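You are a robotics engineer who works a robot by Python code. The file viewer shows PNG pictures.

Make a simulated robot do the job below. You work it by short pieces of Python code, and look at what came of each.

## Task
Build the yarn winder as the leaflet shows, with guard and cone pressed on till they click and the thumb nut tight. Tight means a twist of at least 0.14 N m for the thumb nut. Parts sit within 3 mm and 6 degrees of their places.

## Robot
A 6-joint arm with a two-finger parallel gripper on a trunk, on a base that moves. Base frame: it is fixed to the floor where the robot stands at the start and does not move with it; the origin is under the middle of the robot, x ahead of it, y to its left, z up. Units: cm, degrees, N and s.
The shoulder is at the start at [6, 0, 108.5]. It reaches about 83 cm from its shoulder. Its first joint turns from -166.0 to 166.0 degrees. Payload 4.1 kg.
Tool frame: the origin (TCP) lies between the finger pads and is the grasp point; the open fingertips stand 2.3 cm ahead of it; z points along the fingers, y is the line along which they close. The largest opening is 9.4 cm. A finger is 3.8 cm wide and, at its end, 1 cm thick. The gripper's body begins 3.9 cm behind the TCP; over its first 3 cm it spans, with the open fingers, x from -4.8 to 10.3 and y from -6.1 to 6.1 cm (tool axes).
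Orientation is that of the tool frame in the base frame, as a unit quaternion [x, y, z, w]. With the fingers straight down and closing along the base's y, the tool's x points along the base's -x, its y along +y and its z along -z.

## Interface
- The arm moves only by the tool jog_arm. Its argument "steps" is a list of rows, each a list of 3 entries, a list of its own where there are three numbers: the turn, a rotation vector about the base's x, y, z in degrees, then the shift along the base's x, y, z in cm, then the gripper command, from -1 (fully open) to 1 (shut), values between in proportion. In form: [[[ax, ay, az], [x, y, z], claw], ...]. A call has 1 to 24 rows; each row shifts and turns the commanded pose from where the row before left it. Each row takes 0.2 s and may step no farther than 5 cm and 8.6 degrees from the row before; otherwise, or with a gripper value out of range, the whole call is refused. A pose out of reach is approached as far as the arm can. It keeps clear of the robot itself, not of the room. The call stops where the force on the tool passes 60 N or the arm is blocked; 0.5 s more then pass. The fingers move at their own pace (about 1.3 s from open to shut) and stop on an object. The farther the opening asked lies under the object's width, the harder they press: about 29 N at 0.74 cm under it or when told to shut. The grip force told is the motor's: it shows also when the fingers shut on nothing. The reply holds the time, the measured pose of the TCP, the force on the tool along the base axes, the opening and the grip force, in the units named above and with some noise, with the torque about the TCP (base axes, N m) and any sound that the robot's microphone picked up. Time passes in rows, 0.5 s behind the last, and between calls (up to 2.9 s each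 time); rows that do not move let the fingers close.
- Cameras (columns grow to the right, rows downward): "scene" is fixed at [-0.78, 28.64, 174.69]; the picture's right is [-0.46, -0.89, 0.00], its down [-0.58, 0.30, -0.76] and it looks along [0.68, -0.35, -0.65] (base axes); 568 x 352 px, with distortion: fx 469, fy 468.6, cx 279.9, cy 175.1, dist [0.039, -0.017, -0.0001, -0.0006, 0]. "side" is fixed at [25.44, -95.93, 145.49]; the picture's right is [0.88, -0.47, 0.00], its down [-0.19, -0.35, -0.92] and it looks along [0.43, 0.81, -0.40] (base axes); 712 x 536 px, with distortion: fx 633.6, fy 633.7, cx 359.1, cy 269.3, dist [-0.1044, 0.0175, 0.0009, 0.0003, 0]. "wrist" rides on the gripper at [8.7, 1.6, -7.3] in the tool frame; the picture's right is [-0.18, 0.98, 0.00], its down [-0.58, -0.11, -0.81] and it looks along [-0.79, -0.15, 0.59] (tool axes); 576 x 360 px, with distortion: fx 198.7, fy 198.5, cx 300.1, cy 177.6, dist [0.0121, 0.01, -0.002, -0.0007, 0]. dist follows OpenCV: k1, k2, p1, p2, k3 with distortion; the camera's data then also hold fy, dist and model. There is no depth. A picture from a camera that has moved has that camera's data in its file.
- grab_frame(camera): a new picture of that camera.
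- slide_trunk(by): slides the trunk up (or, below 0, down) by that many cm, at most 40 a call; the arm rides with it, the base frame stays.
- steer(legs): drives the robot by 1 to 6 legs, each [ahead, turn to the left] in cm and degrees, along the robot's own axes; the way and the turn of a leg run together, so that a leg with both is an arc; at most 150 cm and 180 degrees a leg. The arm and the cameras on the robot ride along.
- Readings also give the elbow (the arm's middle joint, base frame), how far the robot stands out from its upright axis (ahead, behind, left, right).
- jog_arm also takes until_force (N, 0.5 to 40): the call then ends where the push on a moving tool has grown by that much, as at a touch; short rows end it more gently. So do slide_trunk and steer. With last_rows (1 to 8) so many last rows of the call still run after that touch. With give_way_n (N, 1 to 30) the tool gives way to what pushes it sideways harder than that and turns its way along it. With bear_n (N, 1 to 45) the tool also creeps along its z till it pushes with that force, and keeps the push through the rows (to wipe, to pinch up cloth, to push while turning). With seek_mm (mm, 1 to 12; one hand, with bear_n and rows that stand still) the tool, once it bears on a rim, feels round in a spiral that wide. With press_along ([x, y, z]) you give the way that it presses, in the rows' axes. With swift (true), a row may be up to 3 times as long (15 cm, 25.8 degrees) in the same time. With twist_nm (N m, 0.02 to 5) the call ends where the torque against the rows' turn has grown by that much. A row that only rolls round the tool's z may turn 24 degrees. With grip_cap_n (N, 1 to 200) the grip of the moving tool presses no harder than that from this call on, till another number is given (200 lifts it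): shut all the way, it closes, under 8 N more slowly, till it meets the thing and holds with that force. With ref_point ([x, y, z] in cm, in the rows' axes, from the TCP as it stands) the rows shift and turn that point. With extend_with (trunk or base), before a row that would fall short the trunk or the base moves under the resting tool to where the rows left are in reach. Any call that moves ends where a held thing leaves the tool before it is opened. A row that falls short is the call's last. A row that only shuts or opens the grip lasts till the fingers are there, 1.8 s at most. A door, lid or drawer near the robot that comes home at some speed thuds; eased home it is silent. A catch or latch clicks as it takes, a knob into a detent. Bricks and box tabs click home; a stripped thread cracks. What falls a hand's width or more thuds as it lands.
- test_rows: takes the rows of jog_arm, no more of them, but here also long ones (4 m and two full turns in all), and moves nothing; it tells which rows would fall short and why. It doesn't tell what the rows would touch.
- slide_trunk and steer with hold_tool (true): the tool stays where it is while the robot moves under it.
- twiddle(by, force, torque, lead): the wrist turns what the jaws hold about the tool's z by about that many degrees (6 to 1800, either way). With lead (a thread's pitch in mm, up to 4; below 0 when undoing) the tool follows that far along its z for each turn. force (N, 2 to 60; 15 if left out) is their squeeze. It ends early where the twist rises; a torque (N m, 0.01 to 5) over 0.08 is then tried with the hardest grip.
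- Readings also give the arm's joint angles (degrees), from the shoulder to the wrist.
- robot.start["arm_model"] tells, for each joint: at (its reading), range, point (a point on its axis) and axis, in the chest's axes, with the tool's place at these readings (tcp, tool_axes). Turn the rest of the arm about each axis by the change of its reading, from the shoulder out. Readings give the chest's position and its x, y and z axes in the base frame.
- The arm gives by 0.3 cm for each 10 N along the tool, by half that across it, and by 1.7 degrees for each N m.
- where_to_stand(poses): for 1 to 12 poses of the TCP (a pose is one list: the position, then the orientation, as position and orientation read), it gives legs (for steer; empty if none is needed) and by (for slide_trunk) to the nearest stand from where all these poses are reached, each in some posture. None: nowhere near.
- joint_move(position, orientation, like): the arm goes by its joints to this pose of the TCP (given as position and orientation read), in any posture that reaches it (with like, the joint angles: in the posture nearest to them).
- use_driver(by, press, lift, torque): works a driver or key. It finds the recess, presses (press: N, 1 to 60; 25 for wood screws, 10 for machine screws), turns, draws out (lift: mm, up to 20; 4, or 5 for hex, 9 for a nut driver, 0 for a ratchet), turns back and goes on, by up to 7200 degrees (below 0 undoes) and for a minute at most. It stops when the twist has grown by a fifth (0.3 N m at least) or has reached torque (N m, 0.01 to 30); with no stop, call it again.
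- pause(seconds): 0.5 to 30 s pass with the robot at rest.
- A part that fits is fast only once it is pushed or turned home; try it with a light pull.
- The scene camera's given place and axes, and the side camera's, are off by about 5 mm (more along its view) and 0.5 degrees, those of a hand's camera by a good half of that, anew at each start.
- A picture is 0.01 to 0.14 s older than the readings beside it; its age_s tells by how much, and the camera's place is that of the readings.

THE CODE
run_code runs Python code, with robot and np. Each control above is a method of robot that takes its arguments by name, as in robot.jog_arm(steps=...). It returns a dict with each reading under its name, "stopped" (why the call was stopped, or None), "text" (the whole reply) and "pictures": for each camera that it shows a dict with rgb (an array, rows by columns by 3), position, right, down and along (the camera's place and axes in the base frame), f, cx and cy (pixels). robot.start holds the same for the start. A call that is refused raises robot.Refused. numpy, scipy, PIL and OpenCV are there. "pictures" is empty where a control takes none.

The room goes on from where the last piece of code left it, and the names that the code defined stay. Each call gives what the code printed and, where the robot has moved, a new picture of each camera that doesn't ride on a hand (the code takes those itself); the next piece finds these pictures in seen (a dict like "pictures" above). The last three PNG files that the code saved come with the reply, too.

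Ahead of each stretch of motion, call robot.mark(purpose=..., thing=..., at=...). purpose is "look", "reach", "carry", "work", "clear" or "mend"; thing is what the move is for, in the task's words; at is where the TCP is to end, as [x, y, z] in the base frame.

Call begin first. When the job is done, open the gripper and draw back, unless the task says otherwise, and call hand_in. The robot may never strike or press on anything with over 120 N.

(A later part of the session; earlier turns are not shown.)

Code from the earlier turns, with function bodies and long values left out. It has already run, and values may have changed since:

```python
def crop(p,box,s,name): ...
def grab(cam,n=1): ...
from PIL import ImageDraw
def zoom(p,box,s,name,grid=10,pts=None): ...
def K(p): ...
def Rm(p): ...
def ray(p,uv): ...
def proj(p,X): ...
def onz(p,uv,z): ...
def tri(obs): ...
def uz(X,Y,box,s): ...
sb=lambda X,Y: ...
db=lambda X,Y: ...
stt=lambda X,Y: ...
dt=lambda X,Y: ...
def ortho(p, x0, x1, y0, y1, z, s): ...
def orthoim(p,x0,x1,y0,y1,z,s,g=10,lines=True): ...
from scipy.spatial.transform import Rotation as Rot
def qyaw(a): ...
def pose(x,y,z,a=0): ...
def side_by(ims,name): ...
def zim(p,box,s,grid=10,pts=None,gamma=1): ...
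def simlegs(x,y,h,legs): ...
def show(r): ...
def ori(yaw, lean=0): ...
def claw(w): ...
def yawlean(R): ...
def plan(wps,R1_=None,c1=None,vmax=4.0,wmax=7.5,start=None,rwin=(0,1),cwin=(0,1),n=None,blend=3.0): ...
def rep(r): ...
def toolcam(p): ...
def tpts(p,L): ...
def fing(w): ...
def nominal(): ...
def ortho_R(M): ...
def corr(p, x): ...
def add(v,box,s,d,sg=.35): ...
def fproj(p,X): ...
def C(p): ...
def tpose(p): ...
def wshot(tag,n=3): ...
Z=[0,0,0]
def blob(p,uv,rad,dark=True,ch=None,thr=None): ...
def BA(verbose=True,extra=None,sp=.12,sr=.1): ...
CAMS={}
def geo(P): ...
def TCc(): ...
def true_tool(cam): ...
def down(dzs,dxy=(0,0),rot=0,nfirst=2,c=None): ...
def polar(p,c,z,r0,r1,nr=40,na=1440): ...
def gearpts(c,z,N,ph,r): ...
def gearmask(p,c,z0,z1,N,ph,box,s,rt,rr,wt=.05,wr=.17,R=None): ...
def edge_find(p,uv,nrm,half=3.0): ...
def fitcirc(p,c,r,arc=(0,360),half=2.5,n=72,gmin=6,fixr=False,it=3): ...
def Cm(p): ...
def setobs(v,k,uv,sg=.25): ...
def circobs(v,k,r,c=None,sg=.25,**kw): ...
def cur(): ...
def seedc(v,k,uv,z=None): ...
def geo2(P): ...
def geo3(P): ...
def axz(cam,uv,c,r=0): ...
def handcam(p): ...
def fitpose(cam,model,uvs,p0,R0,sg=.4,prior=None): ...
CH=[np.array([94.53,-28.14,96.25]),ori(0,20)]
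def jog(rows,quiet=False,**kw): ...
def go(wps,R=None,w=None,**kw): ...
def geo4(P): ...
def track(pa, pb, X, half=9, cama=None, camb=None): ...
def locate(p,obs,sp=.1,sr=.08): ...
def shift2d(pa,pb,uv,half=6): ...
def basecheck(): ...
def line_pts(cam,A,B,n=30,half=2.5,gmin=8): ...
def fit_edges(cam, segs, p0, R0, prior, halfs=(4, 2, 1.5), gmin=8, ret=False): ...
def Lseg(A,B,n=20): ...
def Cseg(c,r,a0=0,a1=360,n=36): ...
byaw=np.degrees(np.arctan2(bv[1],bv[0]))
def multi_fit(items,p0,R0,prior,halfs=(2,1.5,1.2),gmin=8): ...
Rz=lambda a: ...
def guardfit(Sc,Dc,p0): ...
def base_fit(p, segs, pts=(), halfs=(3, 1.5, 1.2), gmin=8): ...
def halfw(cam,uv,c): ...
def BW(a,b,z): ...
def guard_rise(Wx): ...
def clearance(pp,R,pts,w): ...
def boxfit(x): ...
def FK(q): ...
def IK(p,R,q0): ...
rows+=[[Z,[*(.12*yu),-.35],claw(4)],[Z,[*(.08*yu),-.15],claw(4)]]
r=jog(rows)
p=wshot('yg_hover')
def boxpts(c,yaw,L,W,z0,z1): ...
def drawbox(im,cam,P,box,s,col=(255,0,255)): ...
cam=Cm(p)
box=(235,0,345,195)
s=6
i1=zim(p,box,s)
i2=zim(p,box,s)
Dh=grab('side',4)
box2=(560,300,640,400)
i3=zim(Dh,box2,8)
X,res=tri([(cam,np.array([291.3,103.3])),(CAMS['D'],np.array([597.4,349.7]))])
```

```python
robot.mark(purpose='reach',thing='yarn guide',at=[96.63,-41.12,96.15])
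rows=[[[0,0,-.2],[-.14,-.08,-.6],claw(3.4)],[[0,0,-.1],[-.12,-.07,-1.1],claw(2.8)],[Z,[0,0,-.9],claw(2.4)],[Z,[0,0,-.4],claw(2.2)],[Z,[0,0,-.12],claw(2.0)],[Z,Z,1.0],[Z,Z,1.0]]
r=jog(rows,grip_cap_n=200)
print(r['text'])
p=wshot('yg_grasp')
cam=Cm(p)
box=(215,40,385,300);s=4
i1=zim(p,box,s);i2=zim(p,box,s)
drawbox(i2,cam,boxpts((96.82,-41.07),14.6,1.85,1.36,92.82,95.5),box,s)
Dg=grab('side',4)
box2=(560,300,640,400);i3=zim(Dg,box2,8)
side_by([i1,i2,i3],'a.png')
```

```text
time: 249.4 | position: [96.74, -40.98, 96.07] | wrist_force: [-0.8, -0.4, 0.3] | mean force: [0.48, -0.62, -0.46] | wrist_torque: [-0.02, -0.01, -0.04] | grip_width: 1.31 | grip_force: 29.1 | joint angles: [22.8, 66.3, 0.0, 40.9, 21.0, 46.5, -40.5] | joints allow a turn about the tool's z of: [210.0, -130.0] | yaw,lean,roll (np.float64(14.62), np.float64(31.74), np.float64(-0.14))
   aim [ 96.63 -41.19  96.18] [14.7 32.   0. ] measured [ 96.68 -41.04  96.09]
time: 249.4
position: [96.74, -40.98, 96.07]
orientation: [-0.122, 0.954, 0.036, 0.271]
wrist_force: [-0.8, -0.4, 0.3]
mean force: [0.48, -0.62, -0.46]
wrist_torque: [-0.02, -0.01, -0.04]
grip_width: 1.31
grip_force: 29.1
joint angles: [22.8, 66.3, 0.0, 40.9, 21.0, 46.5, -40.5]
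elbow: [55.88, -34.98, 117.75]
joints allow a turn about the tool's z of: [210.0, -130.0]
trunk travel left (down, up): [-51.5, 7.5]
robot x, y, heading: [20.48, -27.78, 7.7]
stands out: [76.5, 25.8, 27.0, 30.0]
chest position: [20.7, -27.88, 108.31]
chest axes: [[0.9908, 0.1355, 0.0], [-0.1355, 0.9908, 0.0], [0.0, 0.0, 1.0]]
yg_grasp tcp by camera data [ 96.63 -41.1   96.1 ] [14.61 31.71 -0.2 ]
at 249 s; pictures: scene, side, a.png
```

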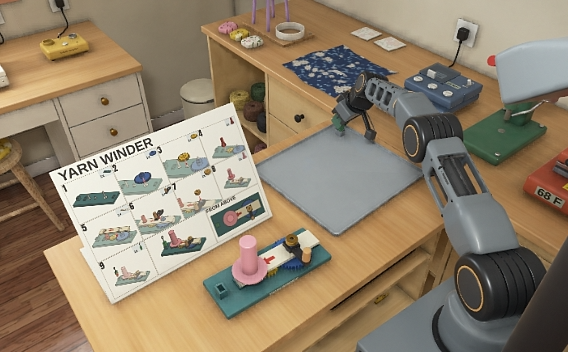

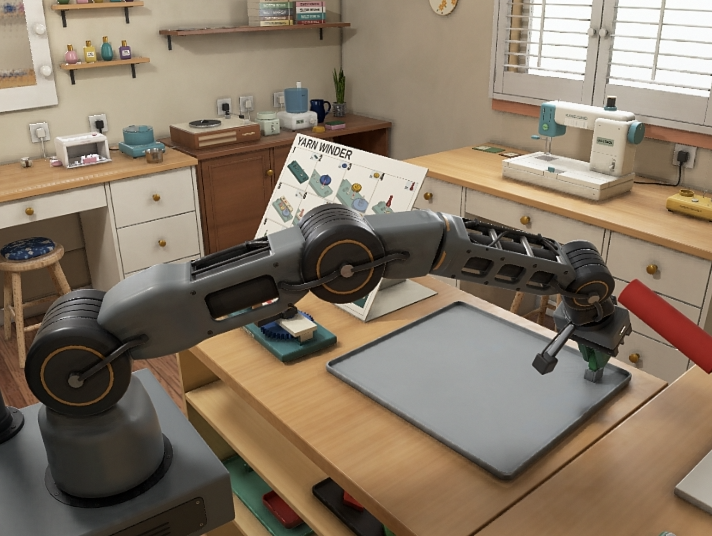

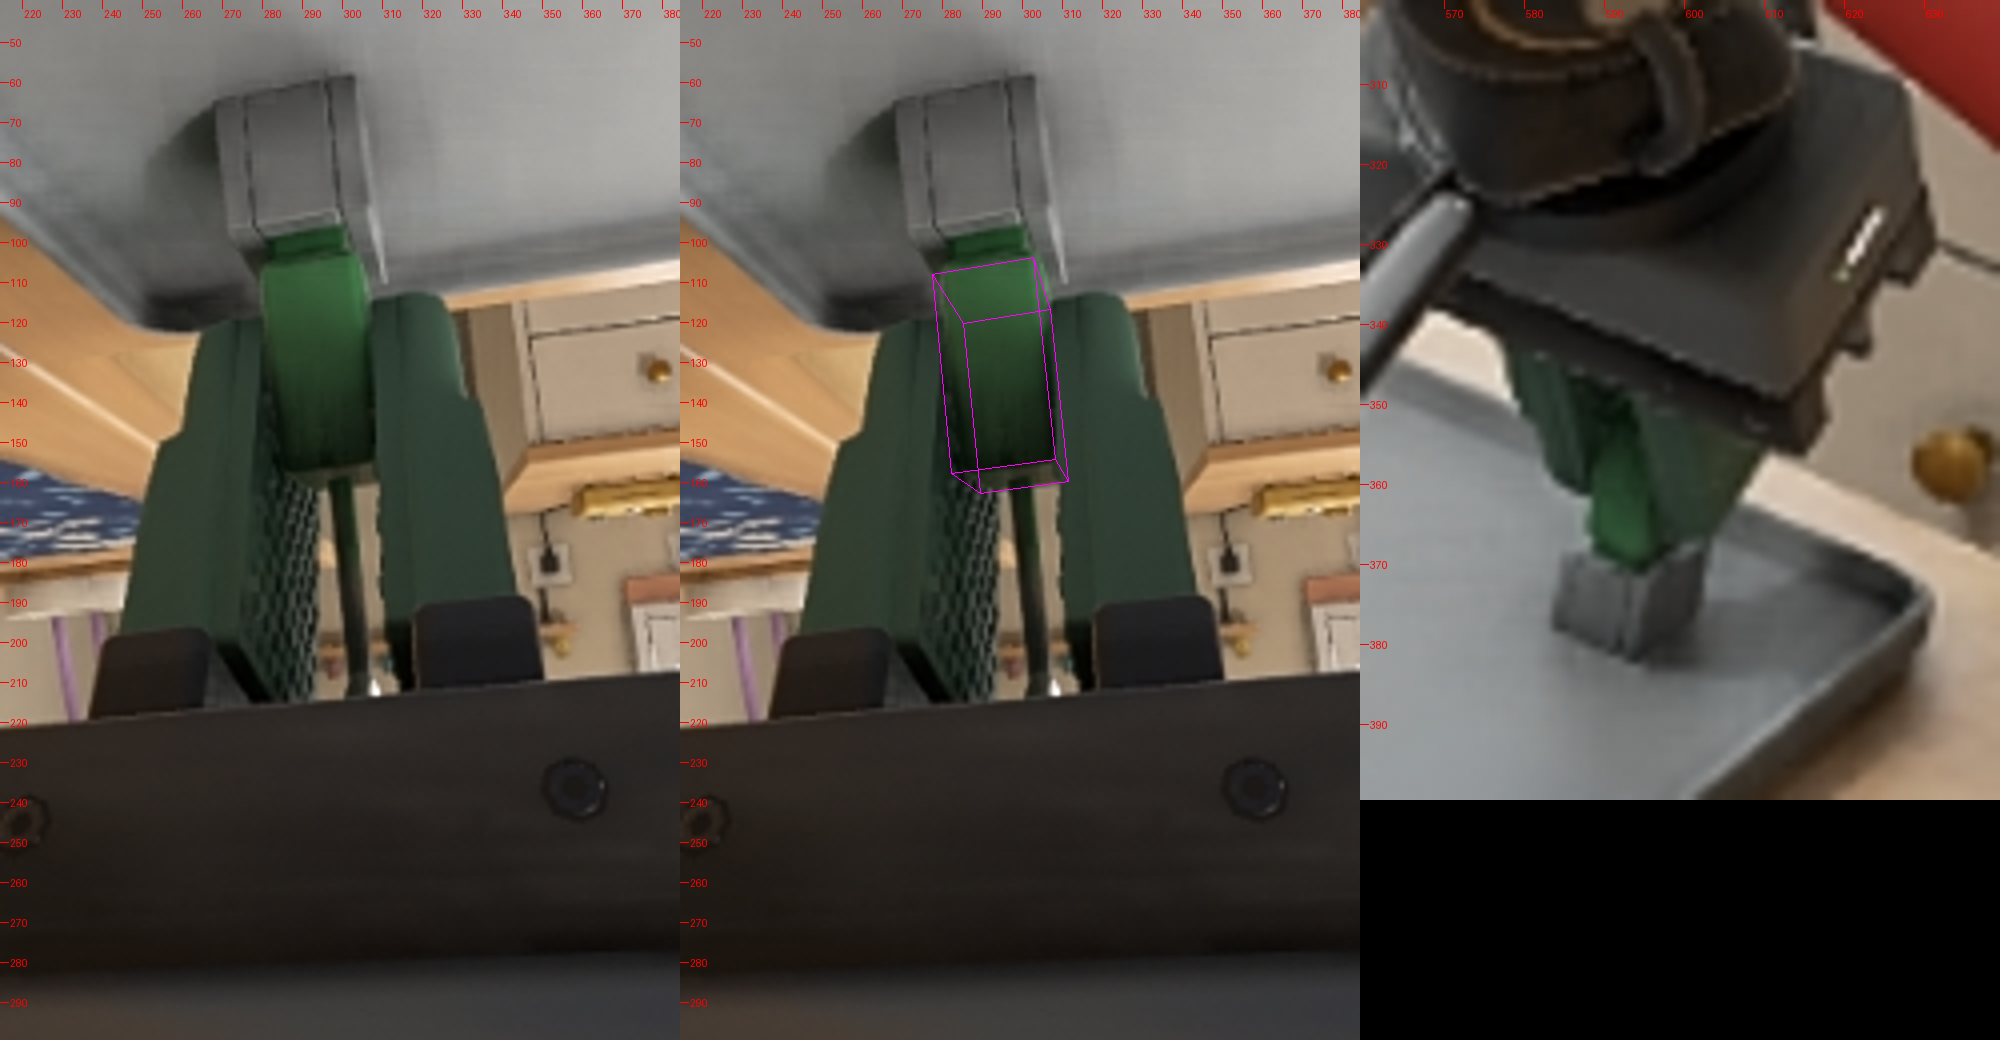

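```python
GY=dict(tcp=cur()[0].copy(),aim=CH[0].copy(),R=cur()[1])
robot.mark(purpose='carry',thing='yarn guide',at=[57.45,13.08,97.3])
r=jog([[Z,[0,0,d],1.0] for d in (.25,.5,.8,1.0,.9)])
p=wshot('yg_lift')
cam=Cm(p)
box=(240,0,360,200);s=5
i1=zim(p,box,s,gamma=.8)
Dl=grab('side',4)
box2=(560,290,640,400);i3=zim(Dl,box2,8)
Sl=grab('scene',4)
i4=zim(Sl,(85,195,275,305),5,grid=0)
side_by([i1,i3],'a.png');i4.save('b.png')
```

```text
time: 250.8 | position: [96.68, -41.18, 99.61] | wrist_force: [0.5, -0.9, -0.7] | wrist_torque: [-0.02, -0.03, 0.0] | grip_width: 1.3 | grip_force: 29.0 | joint angles: [22.8, 64.2, 0.0, 39.1, 19.8, 50.3, -38.7] | joints allow a turn about the tool's z of: [210.0, -130.0] | yaw,lean,roll (np.float64(14.62), np.float64(31.74), np.float64(-0.14))
   aim [ 96.63 -41.19  99.63] [14.7 32.   0. ] measured [ 96.63 -41.14  99.57]
yg_lift tcp by camera data [ 96.58 -41.09  99.54] [14.61 31.76 -0.07]
at 251 s; pictures: scene, side, a.png, b.png
```

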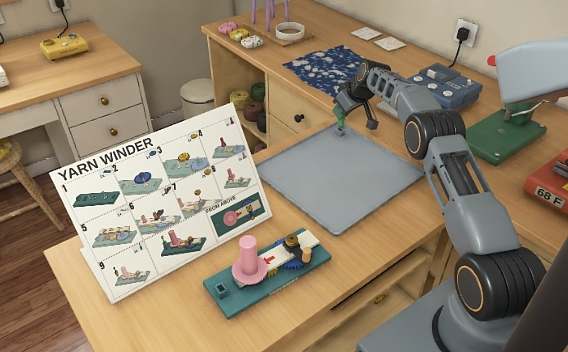

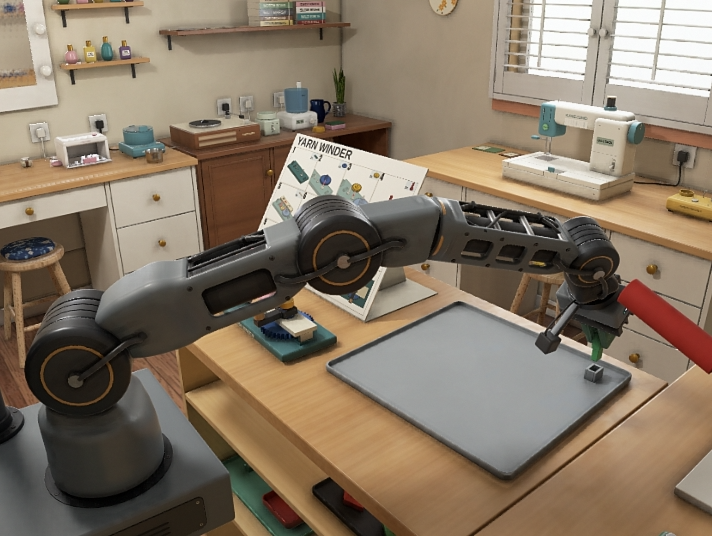

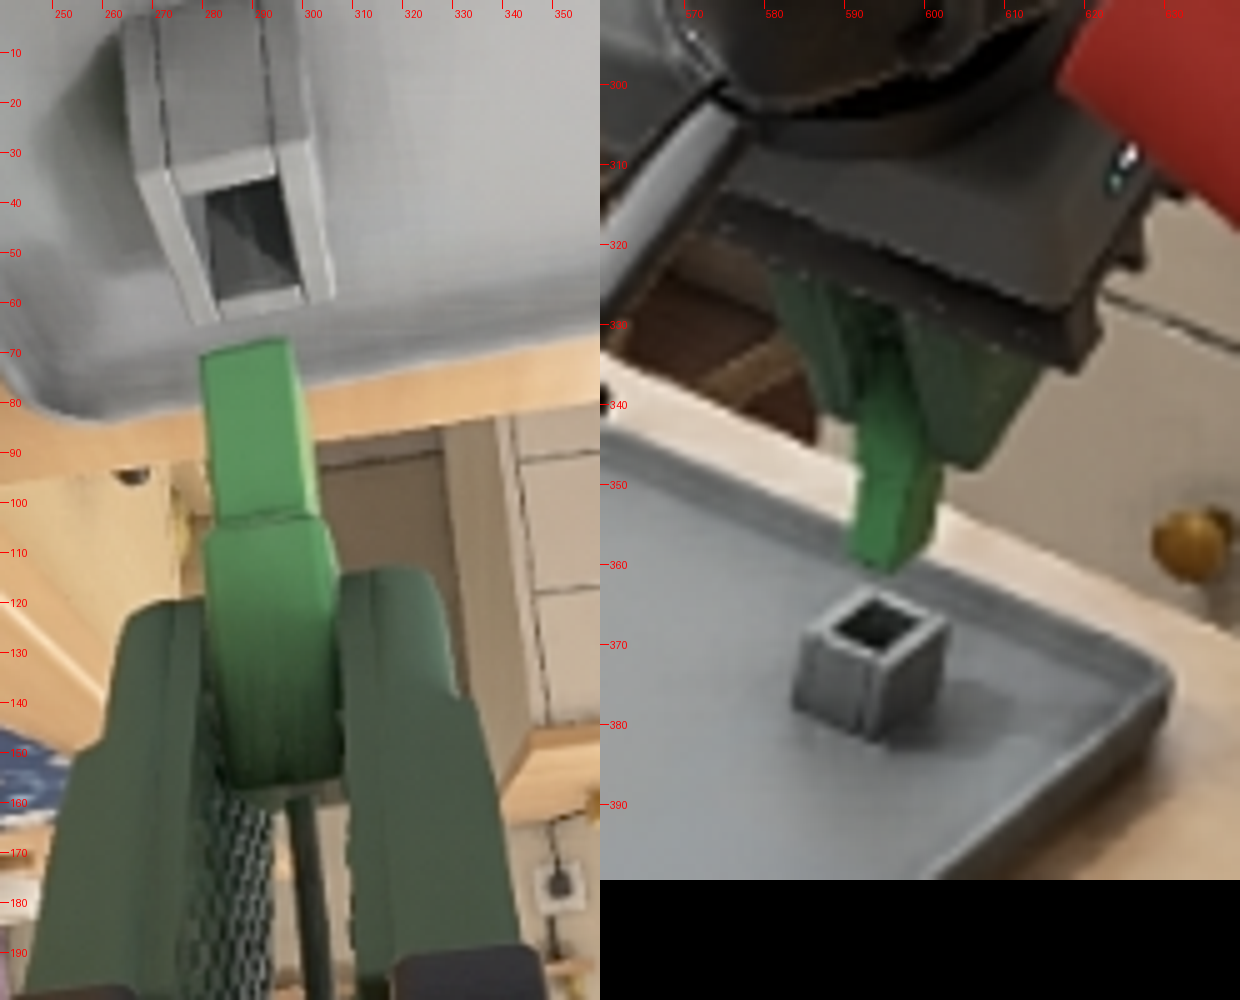

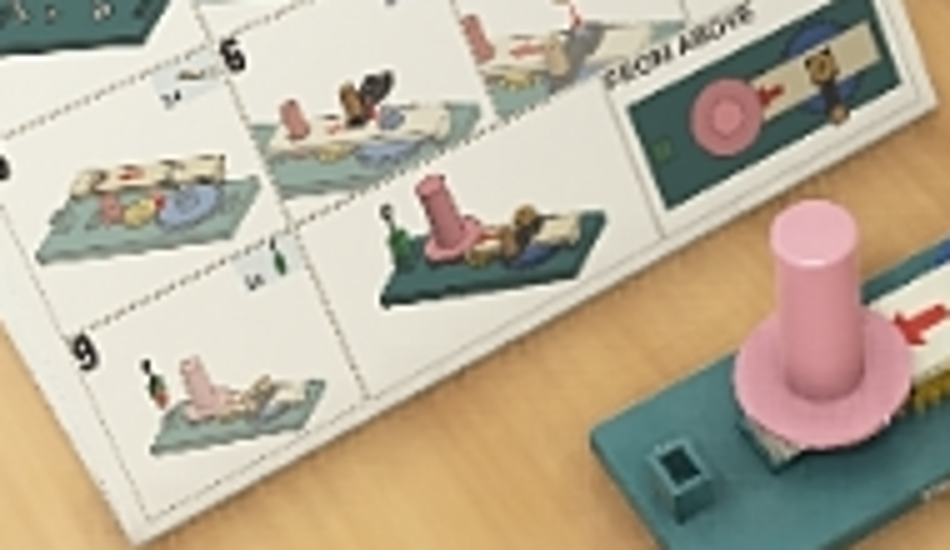

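```python
hole=onz(cam,np.array([(275.8,38.7),(294.3,34.5),(299.5,57),(283.5,60)]),92.25);print(hole,hole.mean(0))
print(np.linalg.norm(hole[1]-hole[0]),np.linalg.norm(hole[2]-hole[1]),np.linalg.norm(hole[3]-hole[2]),np.linalg.norm(hole[0]-hole[3]))
hD=onz(CAMS['D'],np.array([uz(X_-600,Y_,box2,8) for X_,Y_ in [(833,626),(874,597),(921,620),(883,648)]]),92.25);print(hD,hD.mean(0))
# tenon corners
X,res=tri([(cam,np.array([279.8,70.6])),(CAMS['D'],uz(884-600,574,box2,8))]);print('near -y',X,res)
X2,res=tri([(cam,np.array([296.8,67.2])),(CAMS['D'],uz(852-600,562,box2,8))]);print('near +y',X2,res)
u=np.array([np.cos(np.radians(14.6)),np.sin(np.radians(14.6)),0]);v=np.array([-u[1],u[0],0])
tcp=cur()[0];print('tcp',tcp)
c0=hole.mean(0)
def onplane(cam,uv,P,n):
    d=ray(cam,np.array(uv,float));t=((P-cam['position'])@n)/(d@n);return cam['position']+d*t
for uvv in [(279.8,70.6),(296.8,67.2),(282.6,104.6),(301.5,101.8)]:
    Q=onplane(cam,uvv,c0-0.75*u,u);print(uvv,Q,[(Q-tcp)@u,(Q-tcp)@v,(Q-tcp)[2]])
print('hole centre rel tcp',(c0-tcp)@u,(c0-tcp)@v)
```

```text
[[ 96.28 -41.79  92.25]
 [ 96.01 -40.77  92.25]
 [ 97.78 -40.31  92.25]
 [ 98.03 -41.33  92.25]] [ 97.03 -41.05  92.25]
1.0518412413740168 1.8331289894941412 1.0489863553202612 1.8024419982302888
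[[ 96.19 -40.58  92.25]
 [ 97.71 -40.23  92.25]
 [ 97.88 -41.3   92.25]
 [ 96.44 -41.64  92.25]] [ 97.06 -40.94  92.25]
near -y [ 95.95 -41.77  94.22] [array([-0.22, -1.49]), array([ 0.2 , -0.41])]
near +y [ 96.18 -40.8   93.91] [array([-0.15, -1.5 ]), array([ 0.21, -0.41])]
tcp [ 96.63 -41.14  99.57]
(279.8, 70.6) [ 96.43 -41.73  94.  ] [np.float64(-0.34592092732150354), np.float64(-0.5270052102274003), np.float64(-5.577910183638977)]
(296.8, 67.2) [ 96.18 -40.8   93.99] [np.float64(-0.3459209273215), np.float64(0.44180090811988326), np.float64(-5.583599516666084)]
(282.6, 104.6) [ 96.44 -41.76  95.95] [np.float64(-0.3459209273215066), np.float64(-0.5566188849080227), np.float64(-3.623942420905351)]
(301.5, 101.8) [ 96.17 -40.74  95.97] [np.float64(-0.34592092732149915), np.float64(0.5026591283551965), np.float64(-3.603164228844477)]
hole centre rel tcp 0.4040790726784966 -0.017876509702623996
(wps, R1_=None, c1=None, vmax=4.0, wmax=7.5, start=None, rwin=(0, 1), cwin=(0, 1), n=None, blend=3.0)
at 251 s; pictures: none, as the robot has not moved
```

```python
ub=np.array([np.cos(np.radians(byaw)),np.sin(np.radians(byaw)),0]);vb=np.array([-ub[1],ub[0],0])
SK=BW(18.15,0,93.83);print(SK,byaw)
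hov=SK-0.36*ub+0.03*vb;hov[2]=99.98;print(hov)
rows=go([(95.0,-38.7,103.5),(74,-7.5,109),(65.5,6,109),(58.6,13.3,107),hov+[0,0,3.0],hov+[0,0,.55]],ori(byaw,32),vmax=4.4,rwin=(.1,.8),blend=4)
rows=[[a,s_,1.0] for a,s_,c in rows]
print(len(rows))
rows2=[[Z,[0,0,-.35],1.0],[Z,[0,0,-.2],1.0]]
pp=CH[0].copy();RR=CH[1]
conepts=np.array([[58.7,6.02,z] for z in np.arange(95,103.66,.35)])
edge=np.array([np.array([74.3,-7.3,90.5])+(np.array([88.7,-4.4,116.5])-[74.3,-7.3,90.5])*t for t in np.linspace(0,1,40)])
for a,s_,c in rows+rows2:
    pp=pp+s_;RR=Rot.from_rotvec(a,degrees=True)*RR
    ten=pp+[.36,0,-5.6]
    print(np.round(pp,1),np.round(np.linalg.norm(s_),1),'cone',np.round(clearance(pp,RR,conepts,1.3),1),'tenon-cone',np.round(np.min(np.linalg.norm(conepts-ten,axis=1))-2.7,1),'leaflet',np.round(clearance(pp,RR,edge,1.3).min(),1),np.round(np.min(np.linalg.norm(edge-ten,axis=1))-1,1))
print(robot.test_rows(steps=rows[:24])['text'])
```

```text
[57.63 13.11 93.83] 8.582126262895468
[57.27 13.08 99.98]
23
[ 96.5 -41.   99.9] 0.4 cone [55.1 57.8 50.8 50.9] tenon-cone 57.9 leaflet 30.2 38.2
[ 96.1 -40.4 100.8] 1.1 cone [54.4 57.1 50.1 50.2] tenon-cone 57.2 leaflet 29.5 37.4
[ 95.4 -39.3 102.2] 1.9 cone [53.1 55.8 48.9 48.9] tenon-cone 55.9 leaflet 28.2 36.0
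[ 94.1 -37.4 103.5] 2.6 cone [50.8 53.5 46.8 46.6] tenon-cone 53.6 leaflet 26.1 33.6
[ 92.3 -34.7 104.2] 3.4 cone [47.5 50.2 43.6 43.4] tenon-cone 50.3 leaflet 23.0 30.3
[ 90.  -31.3 104.8] 4.1 cone [43.5 46.2 39.7 39.3] tenon-cone 46.3 leaflet 19.2 26.2
[ 87.6 -27.8 105.4] 4.3 cone [39.3 41.9 35.6 35.1] tenon-cone 42.0 leaflet 15.2 22.0
[ 85.2 -24.2 106.1] 4.3 cone [35.1 37.7 31.5 30.9] tenon-cone 37.8 leaflet 11.6 17.9
[ 82.9 -20.6 106.7] 4.3 cone [30.9 33.5 27.5 26.7] tenon-cone 33.5 leaflet 8.4 13.8
[ 80.5 -17.1 107.3] 4.3 cone [26.9 29.4 23.6 22.5] tenon-cone 29.3 leaflet 6.5 10.0
[ 78.1 -13.5 107.9] 4.3 cone [22.9 25.3 19.7 18.3] tenon-cone 25.1 leaflet 4.3 6.7
[ 75.7 -10.  108.6] 4.3 cone [19.  21.4 16.  14.3] tenon-cone 20.9 leaflet 4.4 4.9
[ 73.3  -6.4 108.9] 4.3 cone [15.1 17.4 12.5 10.5] tenon-cone 16.7 leaflet 6.0 5.8
[ 71.   -2.7 109. ] 4.3 cone [11.4 13.4  9.4  7.2] tenon-cone 12.7 leaflet 7.8 8.5
[ 68.7   0.9 109. ] 4.3 cone [8.  9.6 7.4 5.5] tenon-cone 8.8 leaflet 10.6 12.1
[ 66.3   4.6 108.9] 4.3 cone [5.4 6.1 6.7 6.1] tenon-cone 5.4 leaflet 14.1 16.0
[ 63.7   7.9 108.4] 4.3 cone [3.7 3.4 6.1 6.8] tenon-cone 2.9 leaflet 17.8 19.9
[ 60.9  10.9 107.7] 4.1 cone [4.  1.8 6.  7.7] tenon-cone 2.8 leaflet 21.3 23.6
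[ 58.6  12.9 106.2] 3.3 cone [5.7 2.8 5.8 8.5] tenon-cone 4.2 leaflet 23.8 26.1
[ 57.6  13.1 103.9] 2.6 cone [6.1 3.2 4.3 7.8] tenon-cone 4.5 leaflet 23.9 26.3
[ 57.3  13.1 102. ] 1.9 cone [6.  3.1 2.9 7.2] tenon-cone 4.4 leaflet 23.6 26.0
[ 57.3  13.1 100.9] 1.1 cone [6.  3.1 2.  7. ] tenon-cone 4.4 leaflet 23.3 25.8
[ 57.3  13.1 100.5] 0.4 cone [6.  3.1 1.7 6.9] tenon-cone 4.4 leaflet 23.2 25.7
[ 57.3  13.1 100.2] 0.4 cone [6.  3.1 1.4 6.9] tenon-cone 4.5 leaflet 23.1 25.6
[ 57.3  13.1 100. ] 0.2 cone [6.  3.1 1.2 6.9] tenon-cone 4.5 leaflet 23.0 25.6
every row is in reach
at 251 s; pictures: scene, side
```

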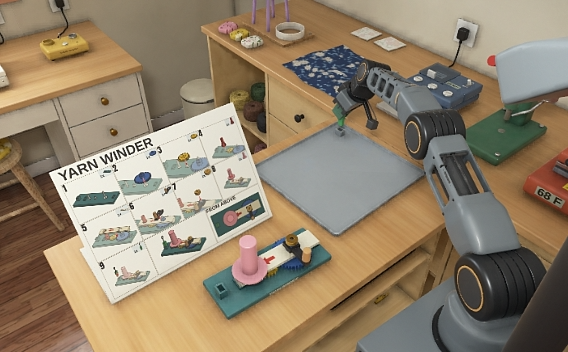

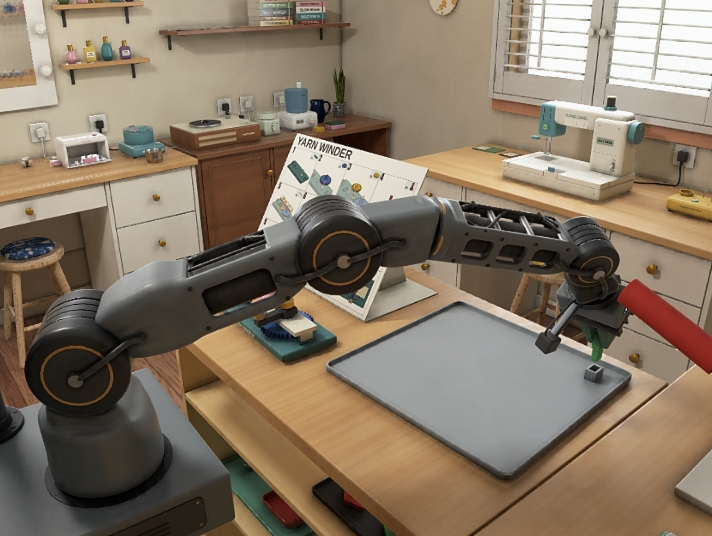

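```python
rows=go([(95.0,-38.7,103.5),(73,-8,109.5),(64.5,6,110.3),(58.2,13.4,108),hov+[0,0,3.0],hov+[0,0,.45]],ori(byaw,32),vmax=4.7,rwin=(.1,.8),blend=4)
rows=[[a,s_,1.0] for a,s_,c in rows]
rows+=[[Z,[0,0,-.28],1.0],[Z,[0,0,-.17],1.0]]
print(len(rows))
pp=CH[0].copy();RR=CH[1];mn=[]
for a,s_,c in rows:
    pp=pp+s_;RR=Rot.from_rotvec(a,degrees=True)*RR
    mn.append([*clearance(pp,RR,conepts,1.3),clearance(pp,RR,edge,1.3).min(),np.min(np.linalg.norm(conepts-pp-[.36,0,-5.6],axis=1))-2.7])
print(np.min(mn,0))
t_=robot.test_rows(steps=rows[:24])['text'];print(t_)
if len(rows)<=24 and 'every row' in t_ and np.min(mn)>1.0:
    robot.mark(purpose='carry',thing='yarn guide',at=[57.27,13.08,97.35])
    r=jog(rows)
    p=wshot('yg_sock')
    cam=Cm(p)
    box=(230,0,370,170);s=6
    i1=zim(p,box,s,gamma=.75)
    zim(p,(0,0,576,360),2,grid=50).save('b.png')
    Sh=grab('scene',4)
    side_by([i1,zim(Sh,(170,190,300,330),7)],'a.png')
```

```text
24
[3.9  2.17 1.19 6.88 5.1  2.47]
every row is in reach
time: 255.8 | position: [57.22, 13.06, 99.93] | wrist_force: [0.2, 0.1, -0.8] | wrist_torque: [0.01, -0.02, 0.03] | grip_width: 1.3 | grip_force: 29.0 | joint angles: [-53.2, 25.9, 0.0, 106.4, -45.4, 36.1, 87.4] | joints allow a turn about the tool's z of: [80.0, -260.0] | yaw,lean,roll (np.float64(8.35), np.float64(31.89), np.float64(0.0))
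   aim [57.27 13.08 99.98] [ 8.58 32.    0.  ] measured [57.21 13.09 99.91]
yg_sock tcp by camera data [57.19 13.11 99.89] [ 8.41 31.9   0.06]
at 256 s; pictures: scene, side, b.png, a.png
```

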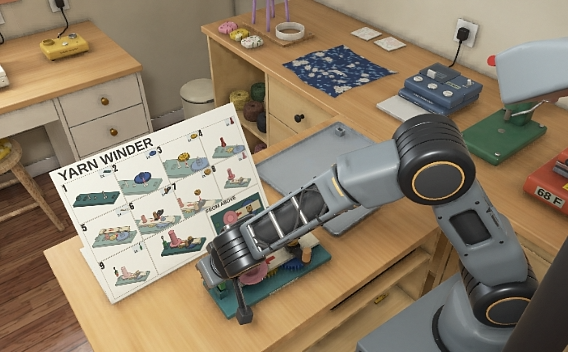

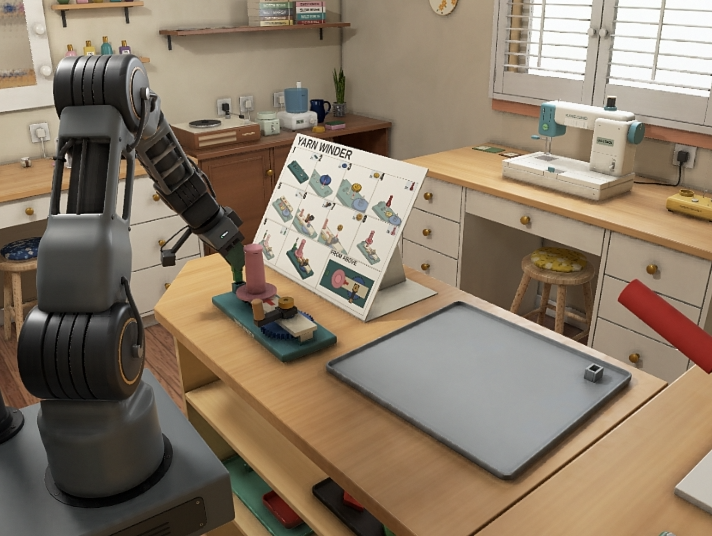

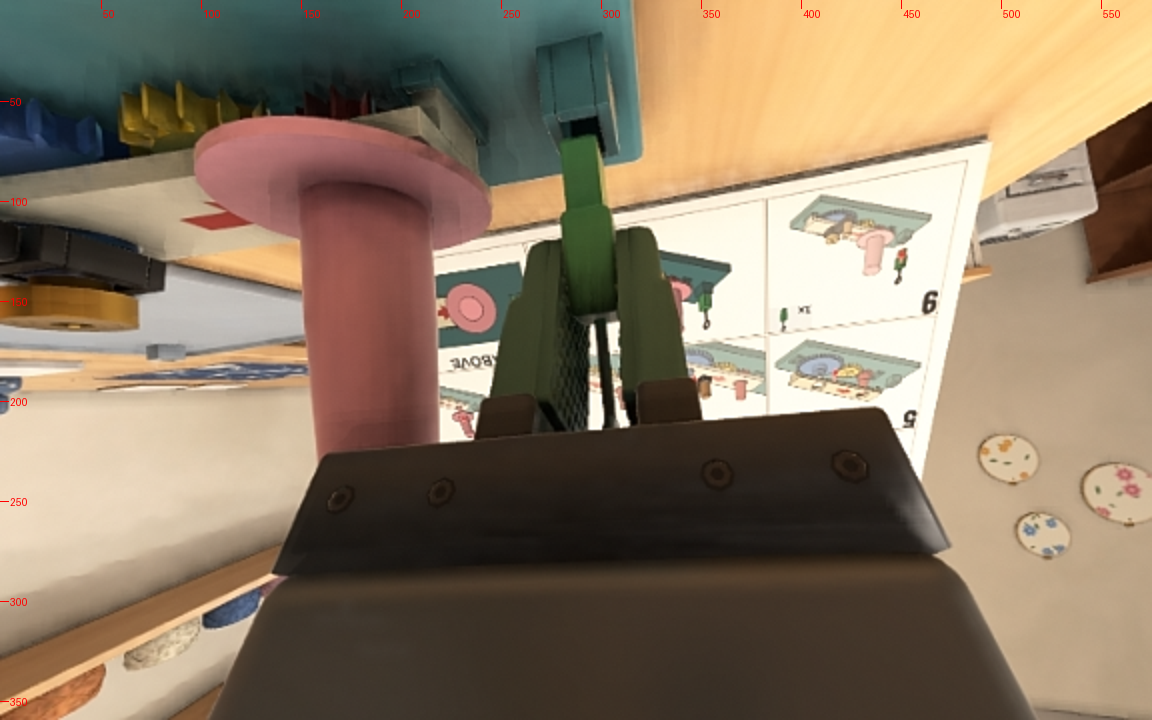

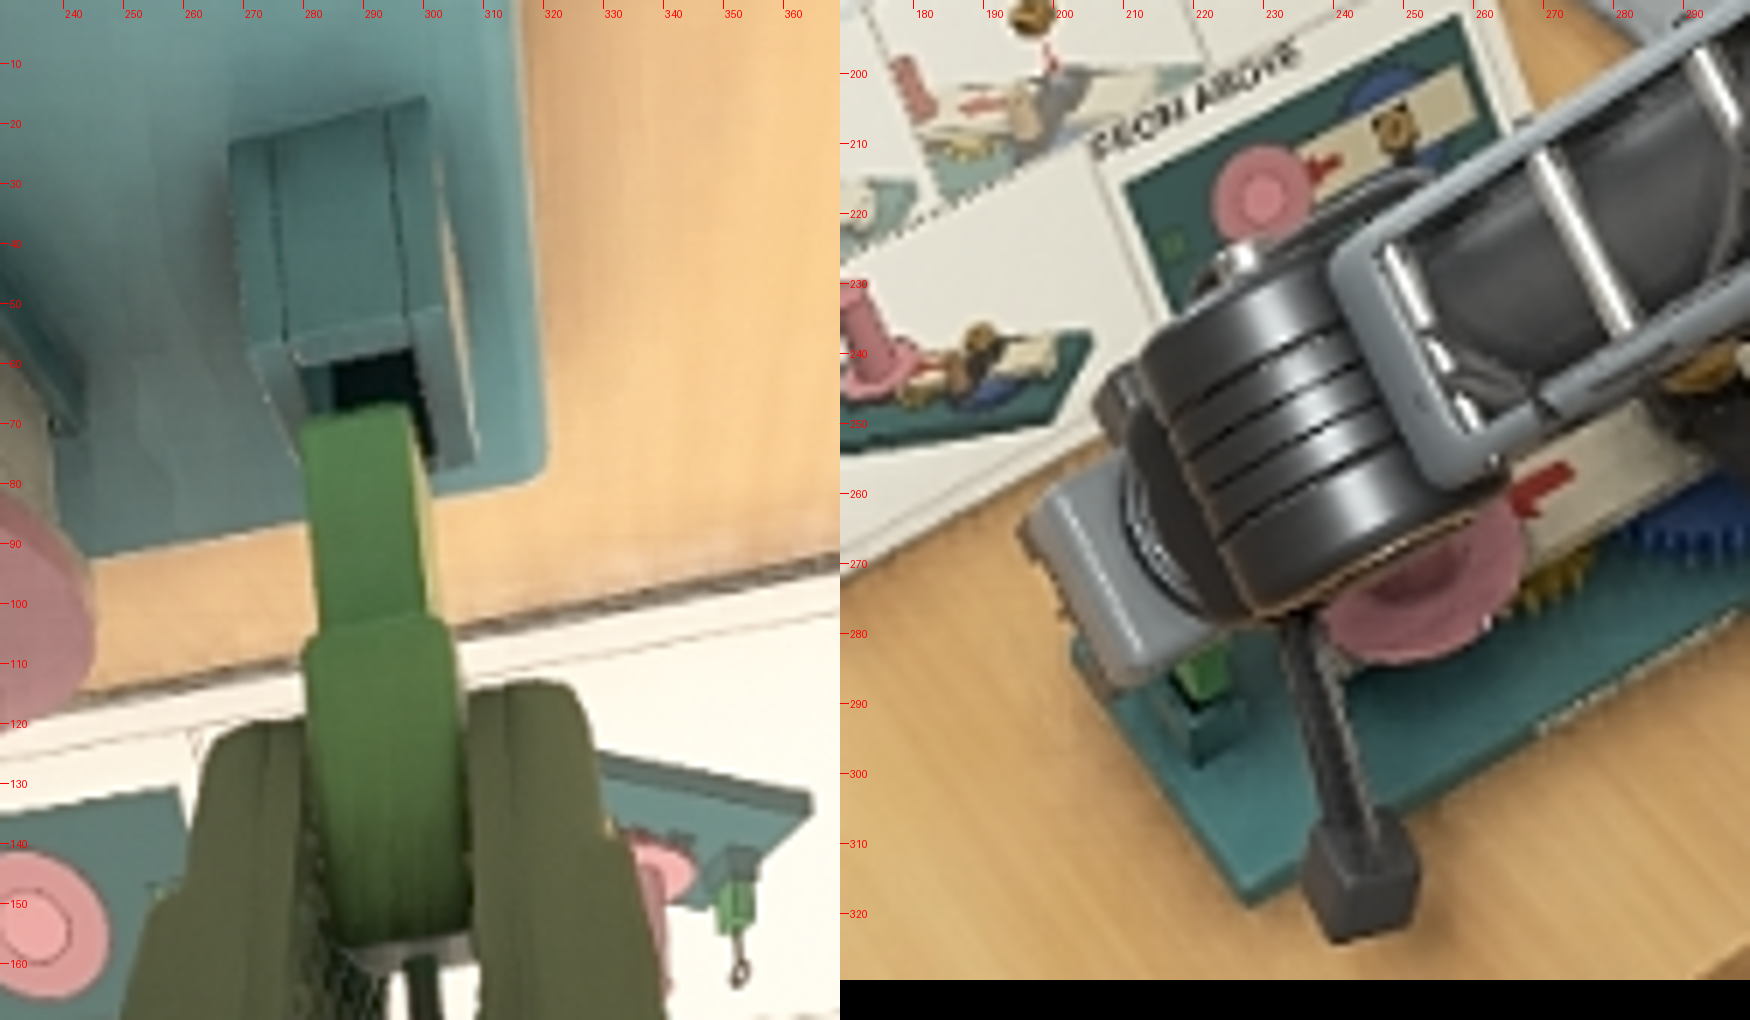

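```python
tcp=cur()[0];print(tcp)
def rel(Q): d=np.atleast_2d(Q)-tcp; return np.round(np.stack([d@ub,d@vb,d[:,2]],1),2)
print('bottom front',rel(onz(cam,np.array([(267.6,23),(300.4,15.4)]),91.78)))
print('top front',rel(onz(cam,np.array([(271,57.3),(303.2,50.6)]),93.83)))
print('inner',rel(onz(cam,np.array([(278,61),(298.4,57.2),(302,75.3)]),93.83)))
print('outer back',rel(onz(cam,np.array([(309,76.5)]),93.83)))
for fr in (-0.3,-0.45,-0.6):
    print(fr,rel(np.array([onplane(cam,uvv,tcp+fr*ub,ub) for uvv in [(279.7,70.3),(296.8,66.9),(282.6,104.6),(299.8,101.8)]])))
Dk=grab('side',6)
box2=(215,235,275,305);i3=zim(Dk,box2,14,gamma=.7)
i4=zim(Dk,box2,14,gamma=.7)
drawbox(i4,CAMS['D'],boxpts(SK,byaw,2.45,1.85,91.78,93.83),box2,14)
drawbox(i4,CAMS['D'],boxpts(tcp+.36*ub,byaw,1.6,1.0,tcp[2]-5.56,tcp[2]-3.6),box2,14,col=(255,255,0))
side_by([i3,i4],'a.png')
box3=(205,270,240,305);Sh=grab('scene',8)
i5=zim(Sh,box3,22,gamma=.7);i6=zim(Sh,box3,22,gamma=.7)
drawbox(i6,CAMS['S'],boxpts(SK,byaw,2.45,1.85,91.78,93.83),box3,22)
drawbox(i6,CAMS['S'],boxpts(tcp+.36*ub,byaw,1.6,1.0,tcp[2]-5.56,tcp[2]-3.6),box3,22,col=(255,255,0))
side_by([i5,i6],'b.png')
```

```text
[57.21 13.09 99.91]
bottom front [[-0.69 -0.89 -8.13]
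 [-0.68  0.94 -8.13]]
top front [[-0.82 -0.85 -6.08]
 [-0.82  0.91 -6.08]]
inner [[-0.43 -0.57 -6.08]
 [-0.4   0.58 -6.08]
 [ 1.31  0.53 -6.08]]
outer back [[ 1.58  0.95 -6.08]]
-0.3 [[-0.3  -0.55 -5.62]
 [-0.3   0.43 -5.62]
 [-0.3  -0.57 -3.64]
 [-0.3   0.4  -3.64]]
-0.45 [[-0.45 -0.52 -5.52]
 [-0.45  0.44 -5.52]
 [-0.45 -0.54 -3.57]
 [-0.45  0.42 -3.57]]
-0.6 [[-0.6  -0.49 -5.42]
 [-0.6   0.46 -5.42]
 [-0.6  -0.51 -3.5 ]
 [-0.6   0.43 -3.5 ]]
at 256 s; pictures: a.png, b.png
```

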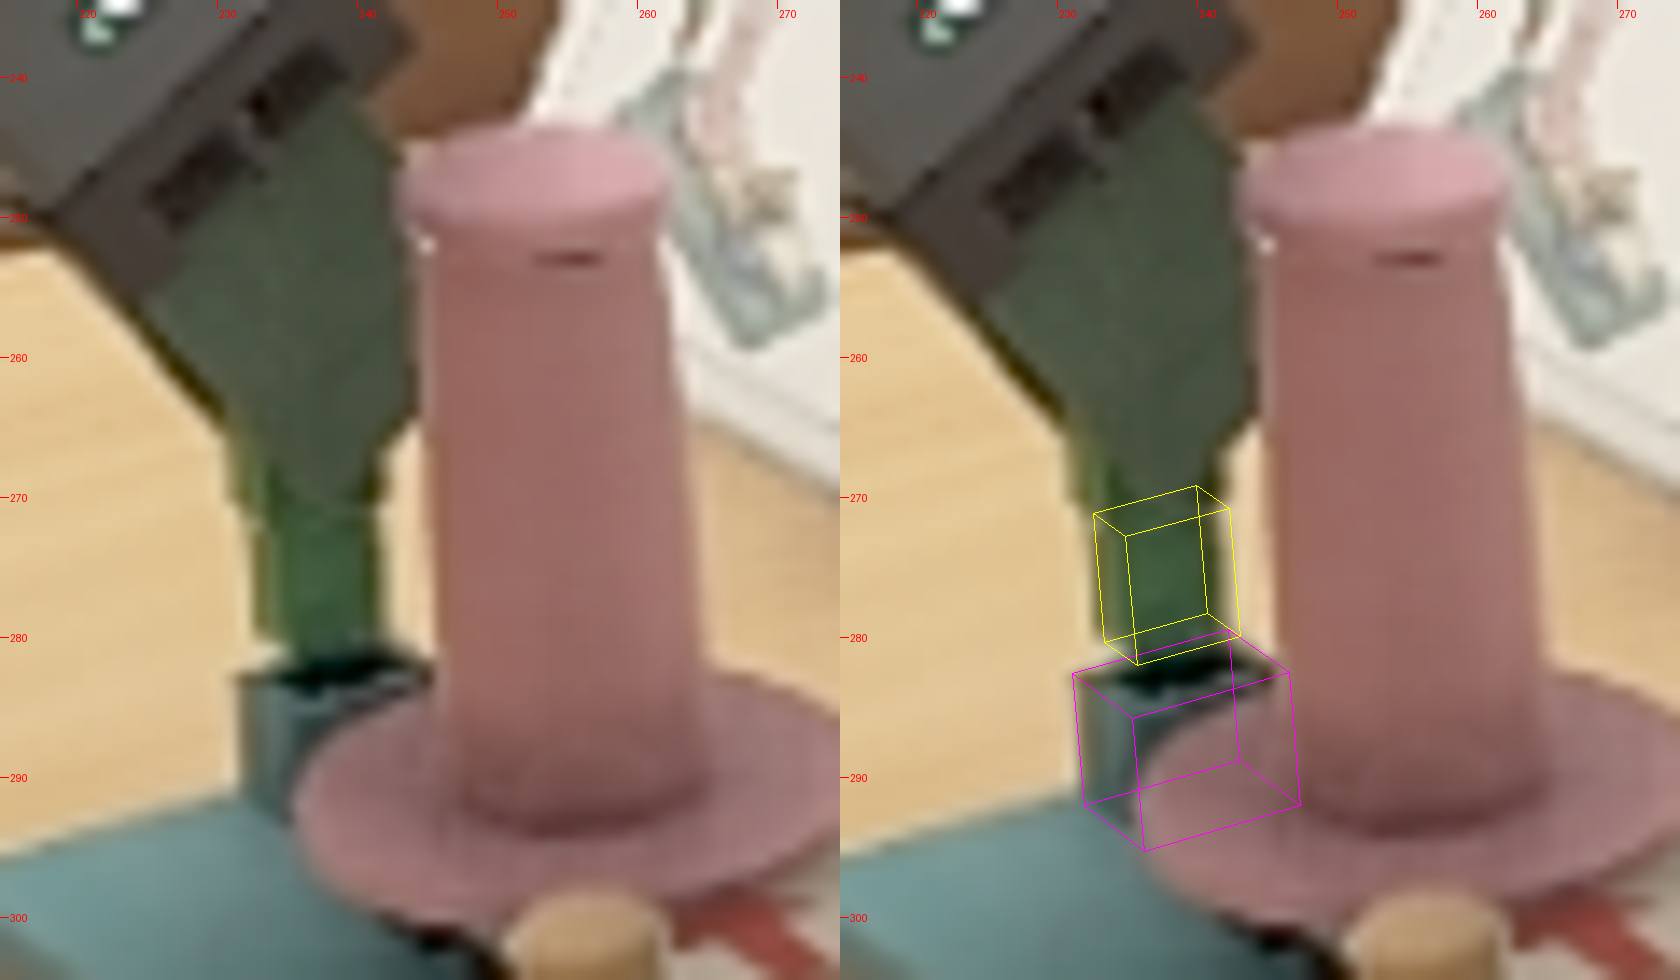

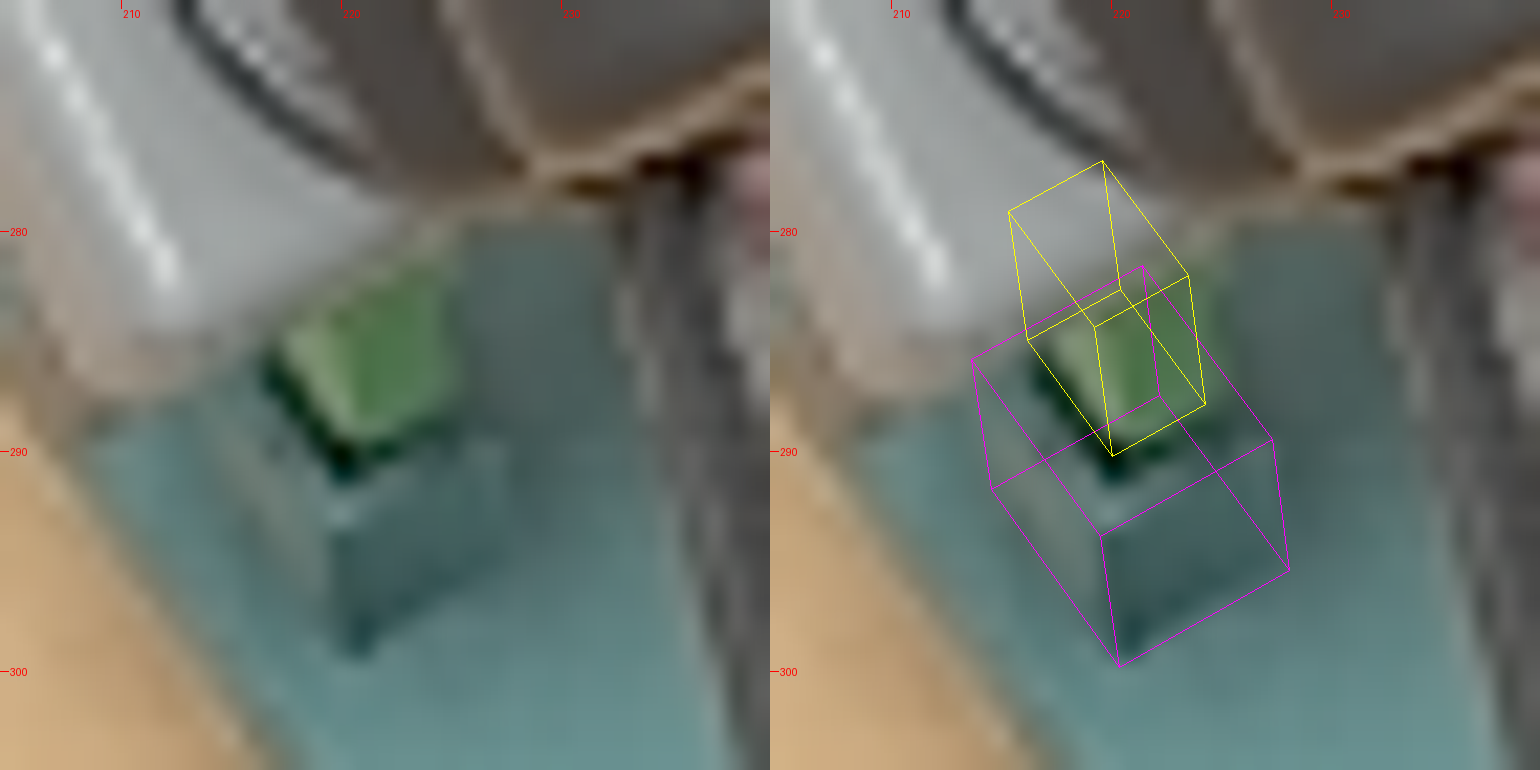

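```python
Y_=Dk['rgb'].astype(float)@[.299,.587,.114]
Yl=(Y_/255)
def cross(row,x0,x1):
    a=Yl[row,x0:x1+1];lo=a.min() ;hi=a.max()
    lo=np.median(np.sort(a)[:3]);hi=np.median(np.sort(a)[-3:]);m=(lo+hi)/2
    for i in range(len(a)-1):
        if (a[i]-m)*(a[i+1]-m)<=0: return x0+i+(m-a[i])/(a[i+1]-a[i])
for row in range(272,292): print(row,np.round(Y_[row,228:248]).astype(int))
tl=[(cross(r_,229,236),r_) for r_ in range(273,280)];tr=[(cross(r_,238,244),r_) for r_ in range(273,280)];sl=[(cross(r_,228,234),r_) for r_ in range(284,290)]
print(np.round(tl,2),np.round(tr,2),np.round(sl,2))
def uoff(uv,voff):
    Q=onplane(CAMS['D'],uv,tcp+voff*vb,vb);return rel(Q)[0]
print('tenon front',uoff(np.mean(tl,0),.45),'back',uoff(np.mean(tr,0),-.54),'socket front',uoff(np.mean(sl,0),.92))
```

```text
272 [179 178 181 190 135  95  46  44  46  51  44  38  35  52 144 189 187 128  82  85]
273 [179 178 179 185 142  72  63  45  46  44  44  42  41  48 130 187 184 145  84  85]
274 [178 179 180 185 157  70  67  46  48  46  46  46  44  36 110 188 185 147  85  86]
275 [180 181 181 185 167  72  68  48  50  49  49  46  45  38 110 190 185 160  86  86]
276 [182 181 180 183 179  74  69  49  50  50  48  46  43  36 103 188 186 168  88  86]
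277 [181 180 180 183 185  76  71  50  52  52  46  45  43  37 104 189 187 181  89  86]
278 [179 179 178 181 185  78  74  51  46  42  41  43  44  40 104 185 184 179  90  85]
279 [179 178 178 180 188  81  73  53  42  42  41  42  44  42  94 177 185 188  92  85]
280 [179 179 180 182 187 130  95  64  42  43  41  39  51  45  78 137 175 190  96  86]
281 [181 181 181 183 187 190 168  93  35  34  33  26  24  19  31  69 105 172 112  87]
282 [182 181 183 186 170 153  94  60  26   7   7   5   2   1   7  19  45  61  99  88]
283 [181 181 184 142  70  56  41  10   3   1   3   2   3  19  54  61  51  33  98  89]
284 [180 179 183 159  79  67  73  57  25  14  45  37  44  42  33  30  52  62  95  86]
285 [178 178 181 162  79  69  74  64  63  61  56  37  27  35  53  82  85  77  92  82]
286 [176 176 179 167  78  65  72  60  41  33  32  42  54  75  89  87  83  79  82  77]
287 [174 172 174 171  78  62  69  58  34  30  48  75  84  82  84  80  78  79  78  75]
288 [174 176 179 178  82  60  66  54  36  51  79  89  85  83  84  79  74  81  80  74]
289 [176 175 176 184  86  59  64  48  48  79  86  83  84  82  82  77  73  78  73  71]
290 [173 174 175 181  87  57  57  45  65  97  88  84  81  80  80  79  78  78  70  65]
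291 [170 161 146 132  75  55  55  52  86  98  88  86  84  80  80  77  74  72  68  62]
[[232.42 273.  ]
 [232.5  274.  ]
 [232.54 275.  ]
 [232.61 276.  ]
 [232.62 277.  ]
 [232.65 278.  ]
 [232.67 279.  ]] [[241.79 273.  ]
 [242.05 274.  ]
 [242.07 275.  ]
 [242.14 276.  ]
 [242.13 277.  ]
 [242.11 278.  ]
 [242.18 279.  ]] [[231.41 284.  ]
 [231.44 285.  ]
 [231.48 286.  ]
 [231.54 287.  ]
 [231.58 288.  ]
 [231.66 289.  ]]
tenon front [-0.56  0.45 -4.58] back [ 0.99 -0.54 -4.65] socket front [-0.77  0.92 -6.95]
at 256 s; pictures: none, as the robot has not moved
```

```python
d=0.17*ub+0.05*vb
rows=down([.1,.1,.15,.15,.15,.15,.2,.25,.3,.3,.3,.25,.2,.15,.15,.1,.1],(d[0],d[1]),rot=.15,nfirst=2,c=1.0)
r=jog(rows,until_force=4)
print(r['text'][:400])
p=wshot('yg_in')
cam=Cm(p);tcp=cur()[0]
box=(230,20,370,190);s=6
i1=zim(p,box,s,gamma=.75)
Dk2=grab('side',6)
side_by([i1,zim(Dk2,(215,235,275,305),14,gamma=.7)],'a.png')
```

```text
time: 259.3 | position: [57.38, 13.15, 97.44] | wrist_force: [0.5, -0.8, 0.3] | wrist_torque: [-0.02, -0.01, -0.01] | grip_width: 1.3 | grip_force: 28.6 | joint angles: [-53.0, 28.9, 0.0, 106.7, -49.0, 33.5, 91.2] | joints allow a turn about the tool's z of: [80.0, -260.0] | stopped in row 15: the force on the tool changed by as much as was asked; the commanded pose now lies on the row's line, as far along as the tool got | yaw,lean,roll (np.float64(8.82), np.float64(31.78), np.float64(0.01))
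   aim [57.43 13.16 97.47] [ 8.73 32.    0.  ] measured [57.36 13.18 97.47]
time: 259.3
position: [57.38, 13.15, 97.44]
orientation: [-0.074, 0.959, 0.021, 0.273]
wrist_force: [0.5, -0.8, 0.3]
wrist_torque: [-0.02, -0.01, -0.01]
grip_width: 1.3
grip_force: 28.6
joint angles: [-53.0, 28.9, 0.0, 106.7, -49.0, 33.5, 91.2]
elbow: [35.56, -11.27, 133.94]
joints allow a turn about the tool's z of: [80.0, -260.0]
trunk travel left (down, up): [-51.5, 7.5]
robot x, y, heading: [2
yg_in tcp by camera data [57.35 13.21 97.51] [ 8.85 31.84  0.05]
at 259 s; pictures: scene, side, a.png
```

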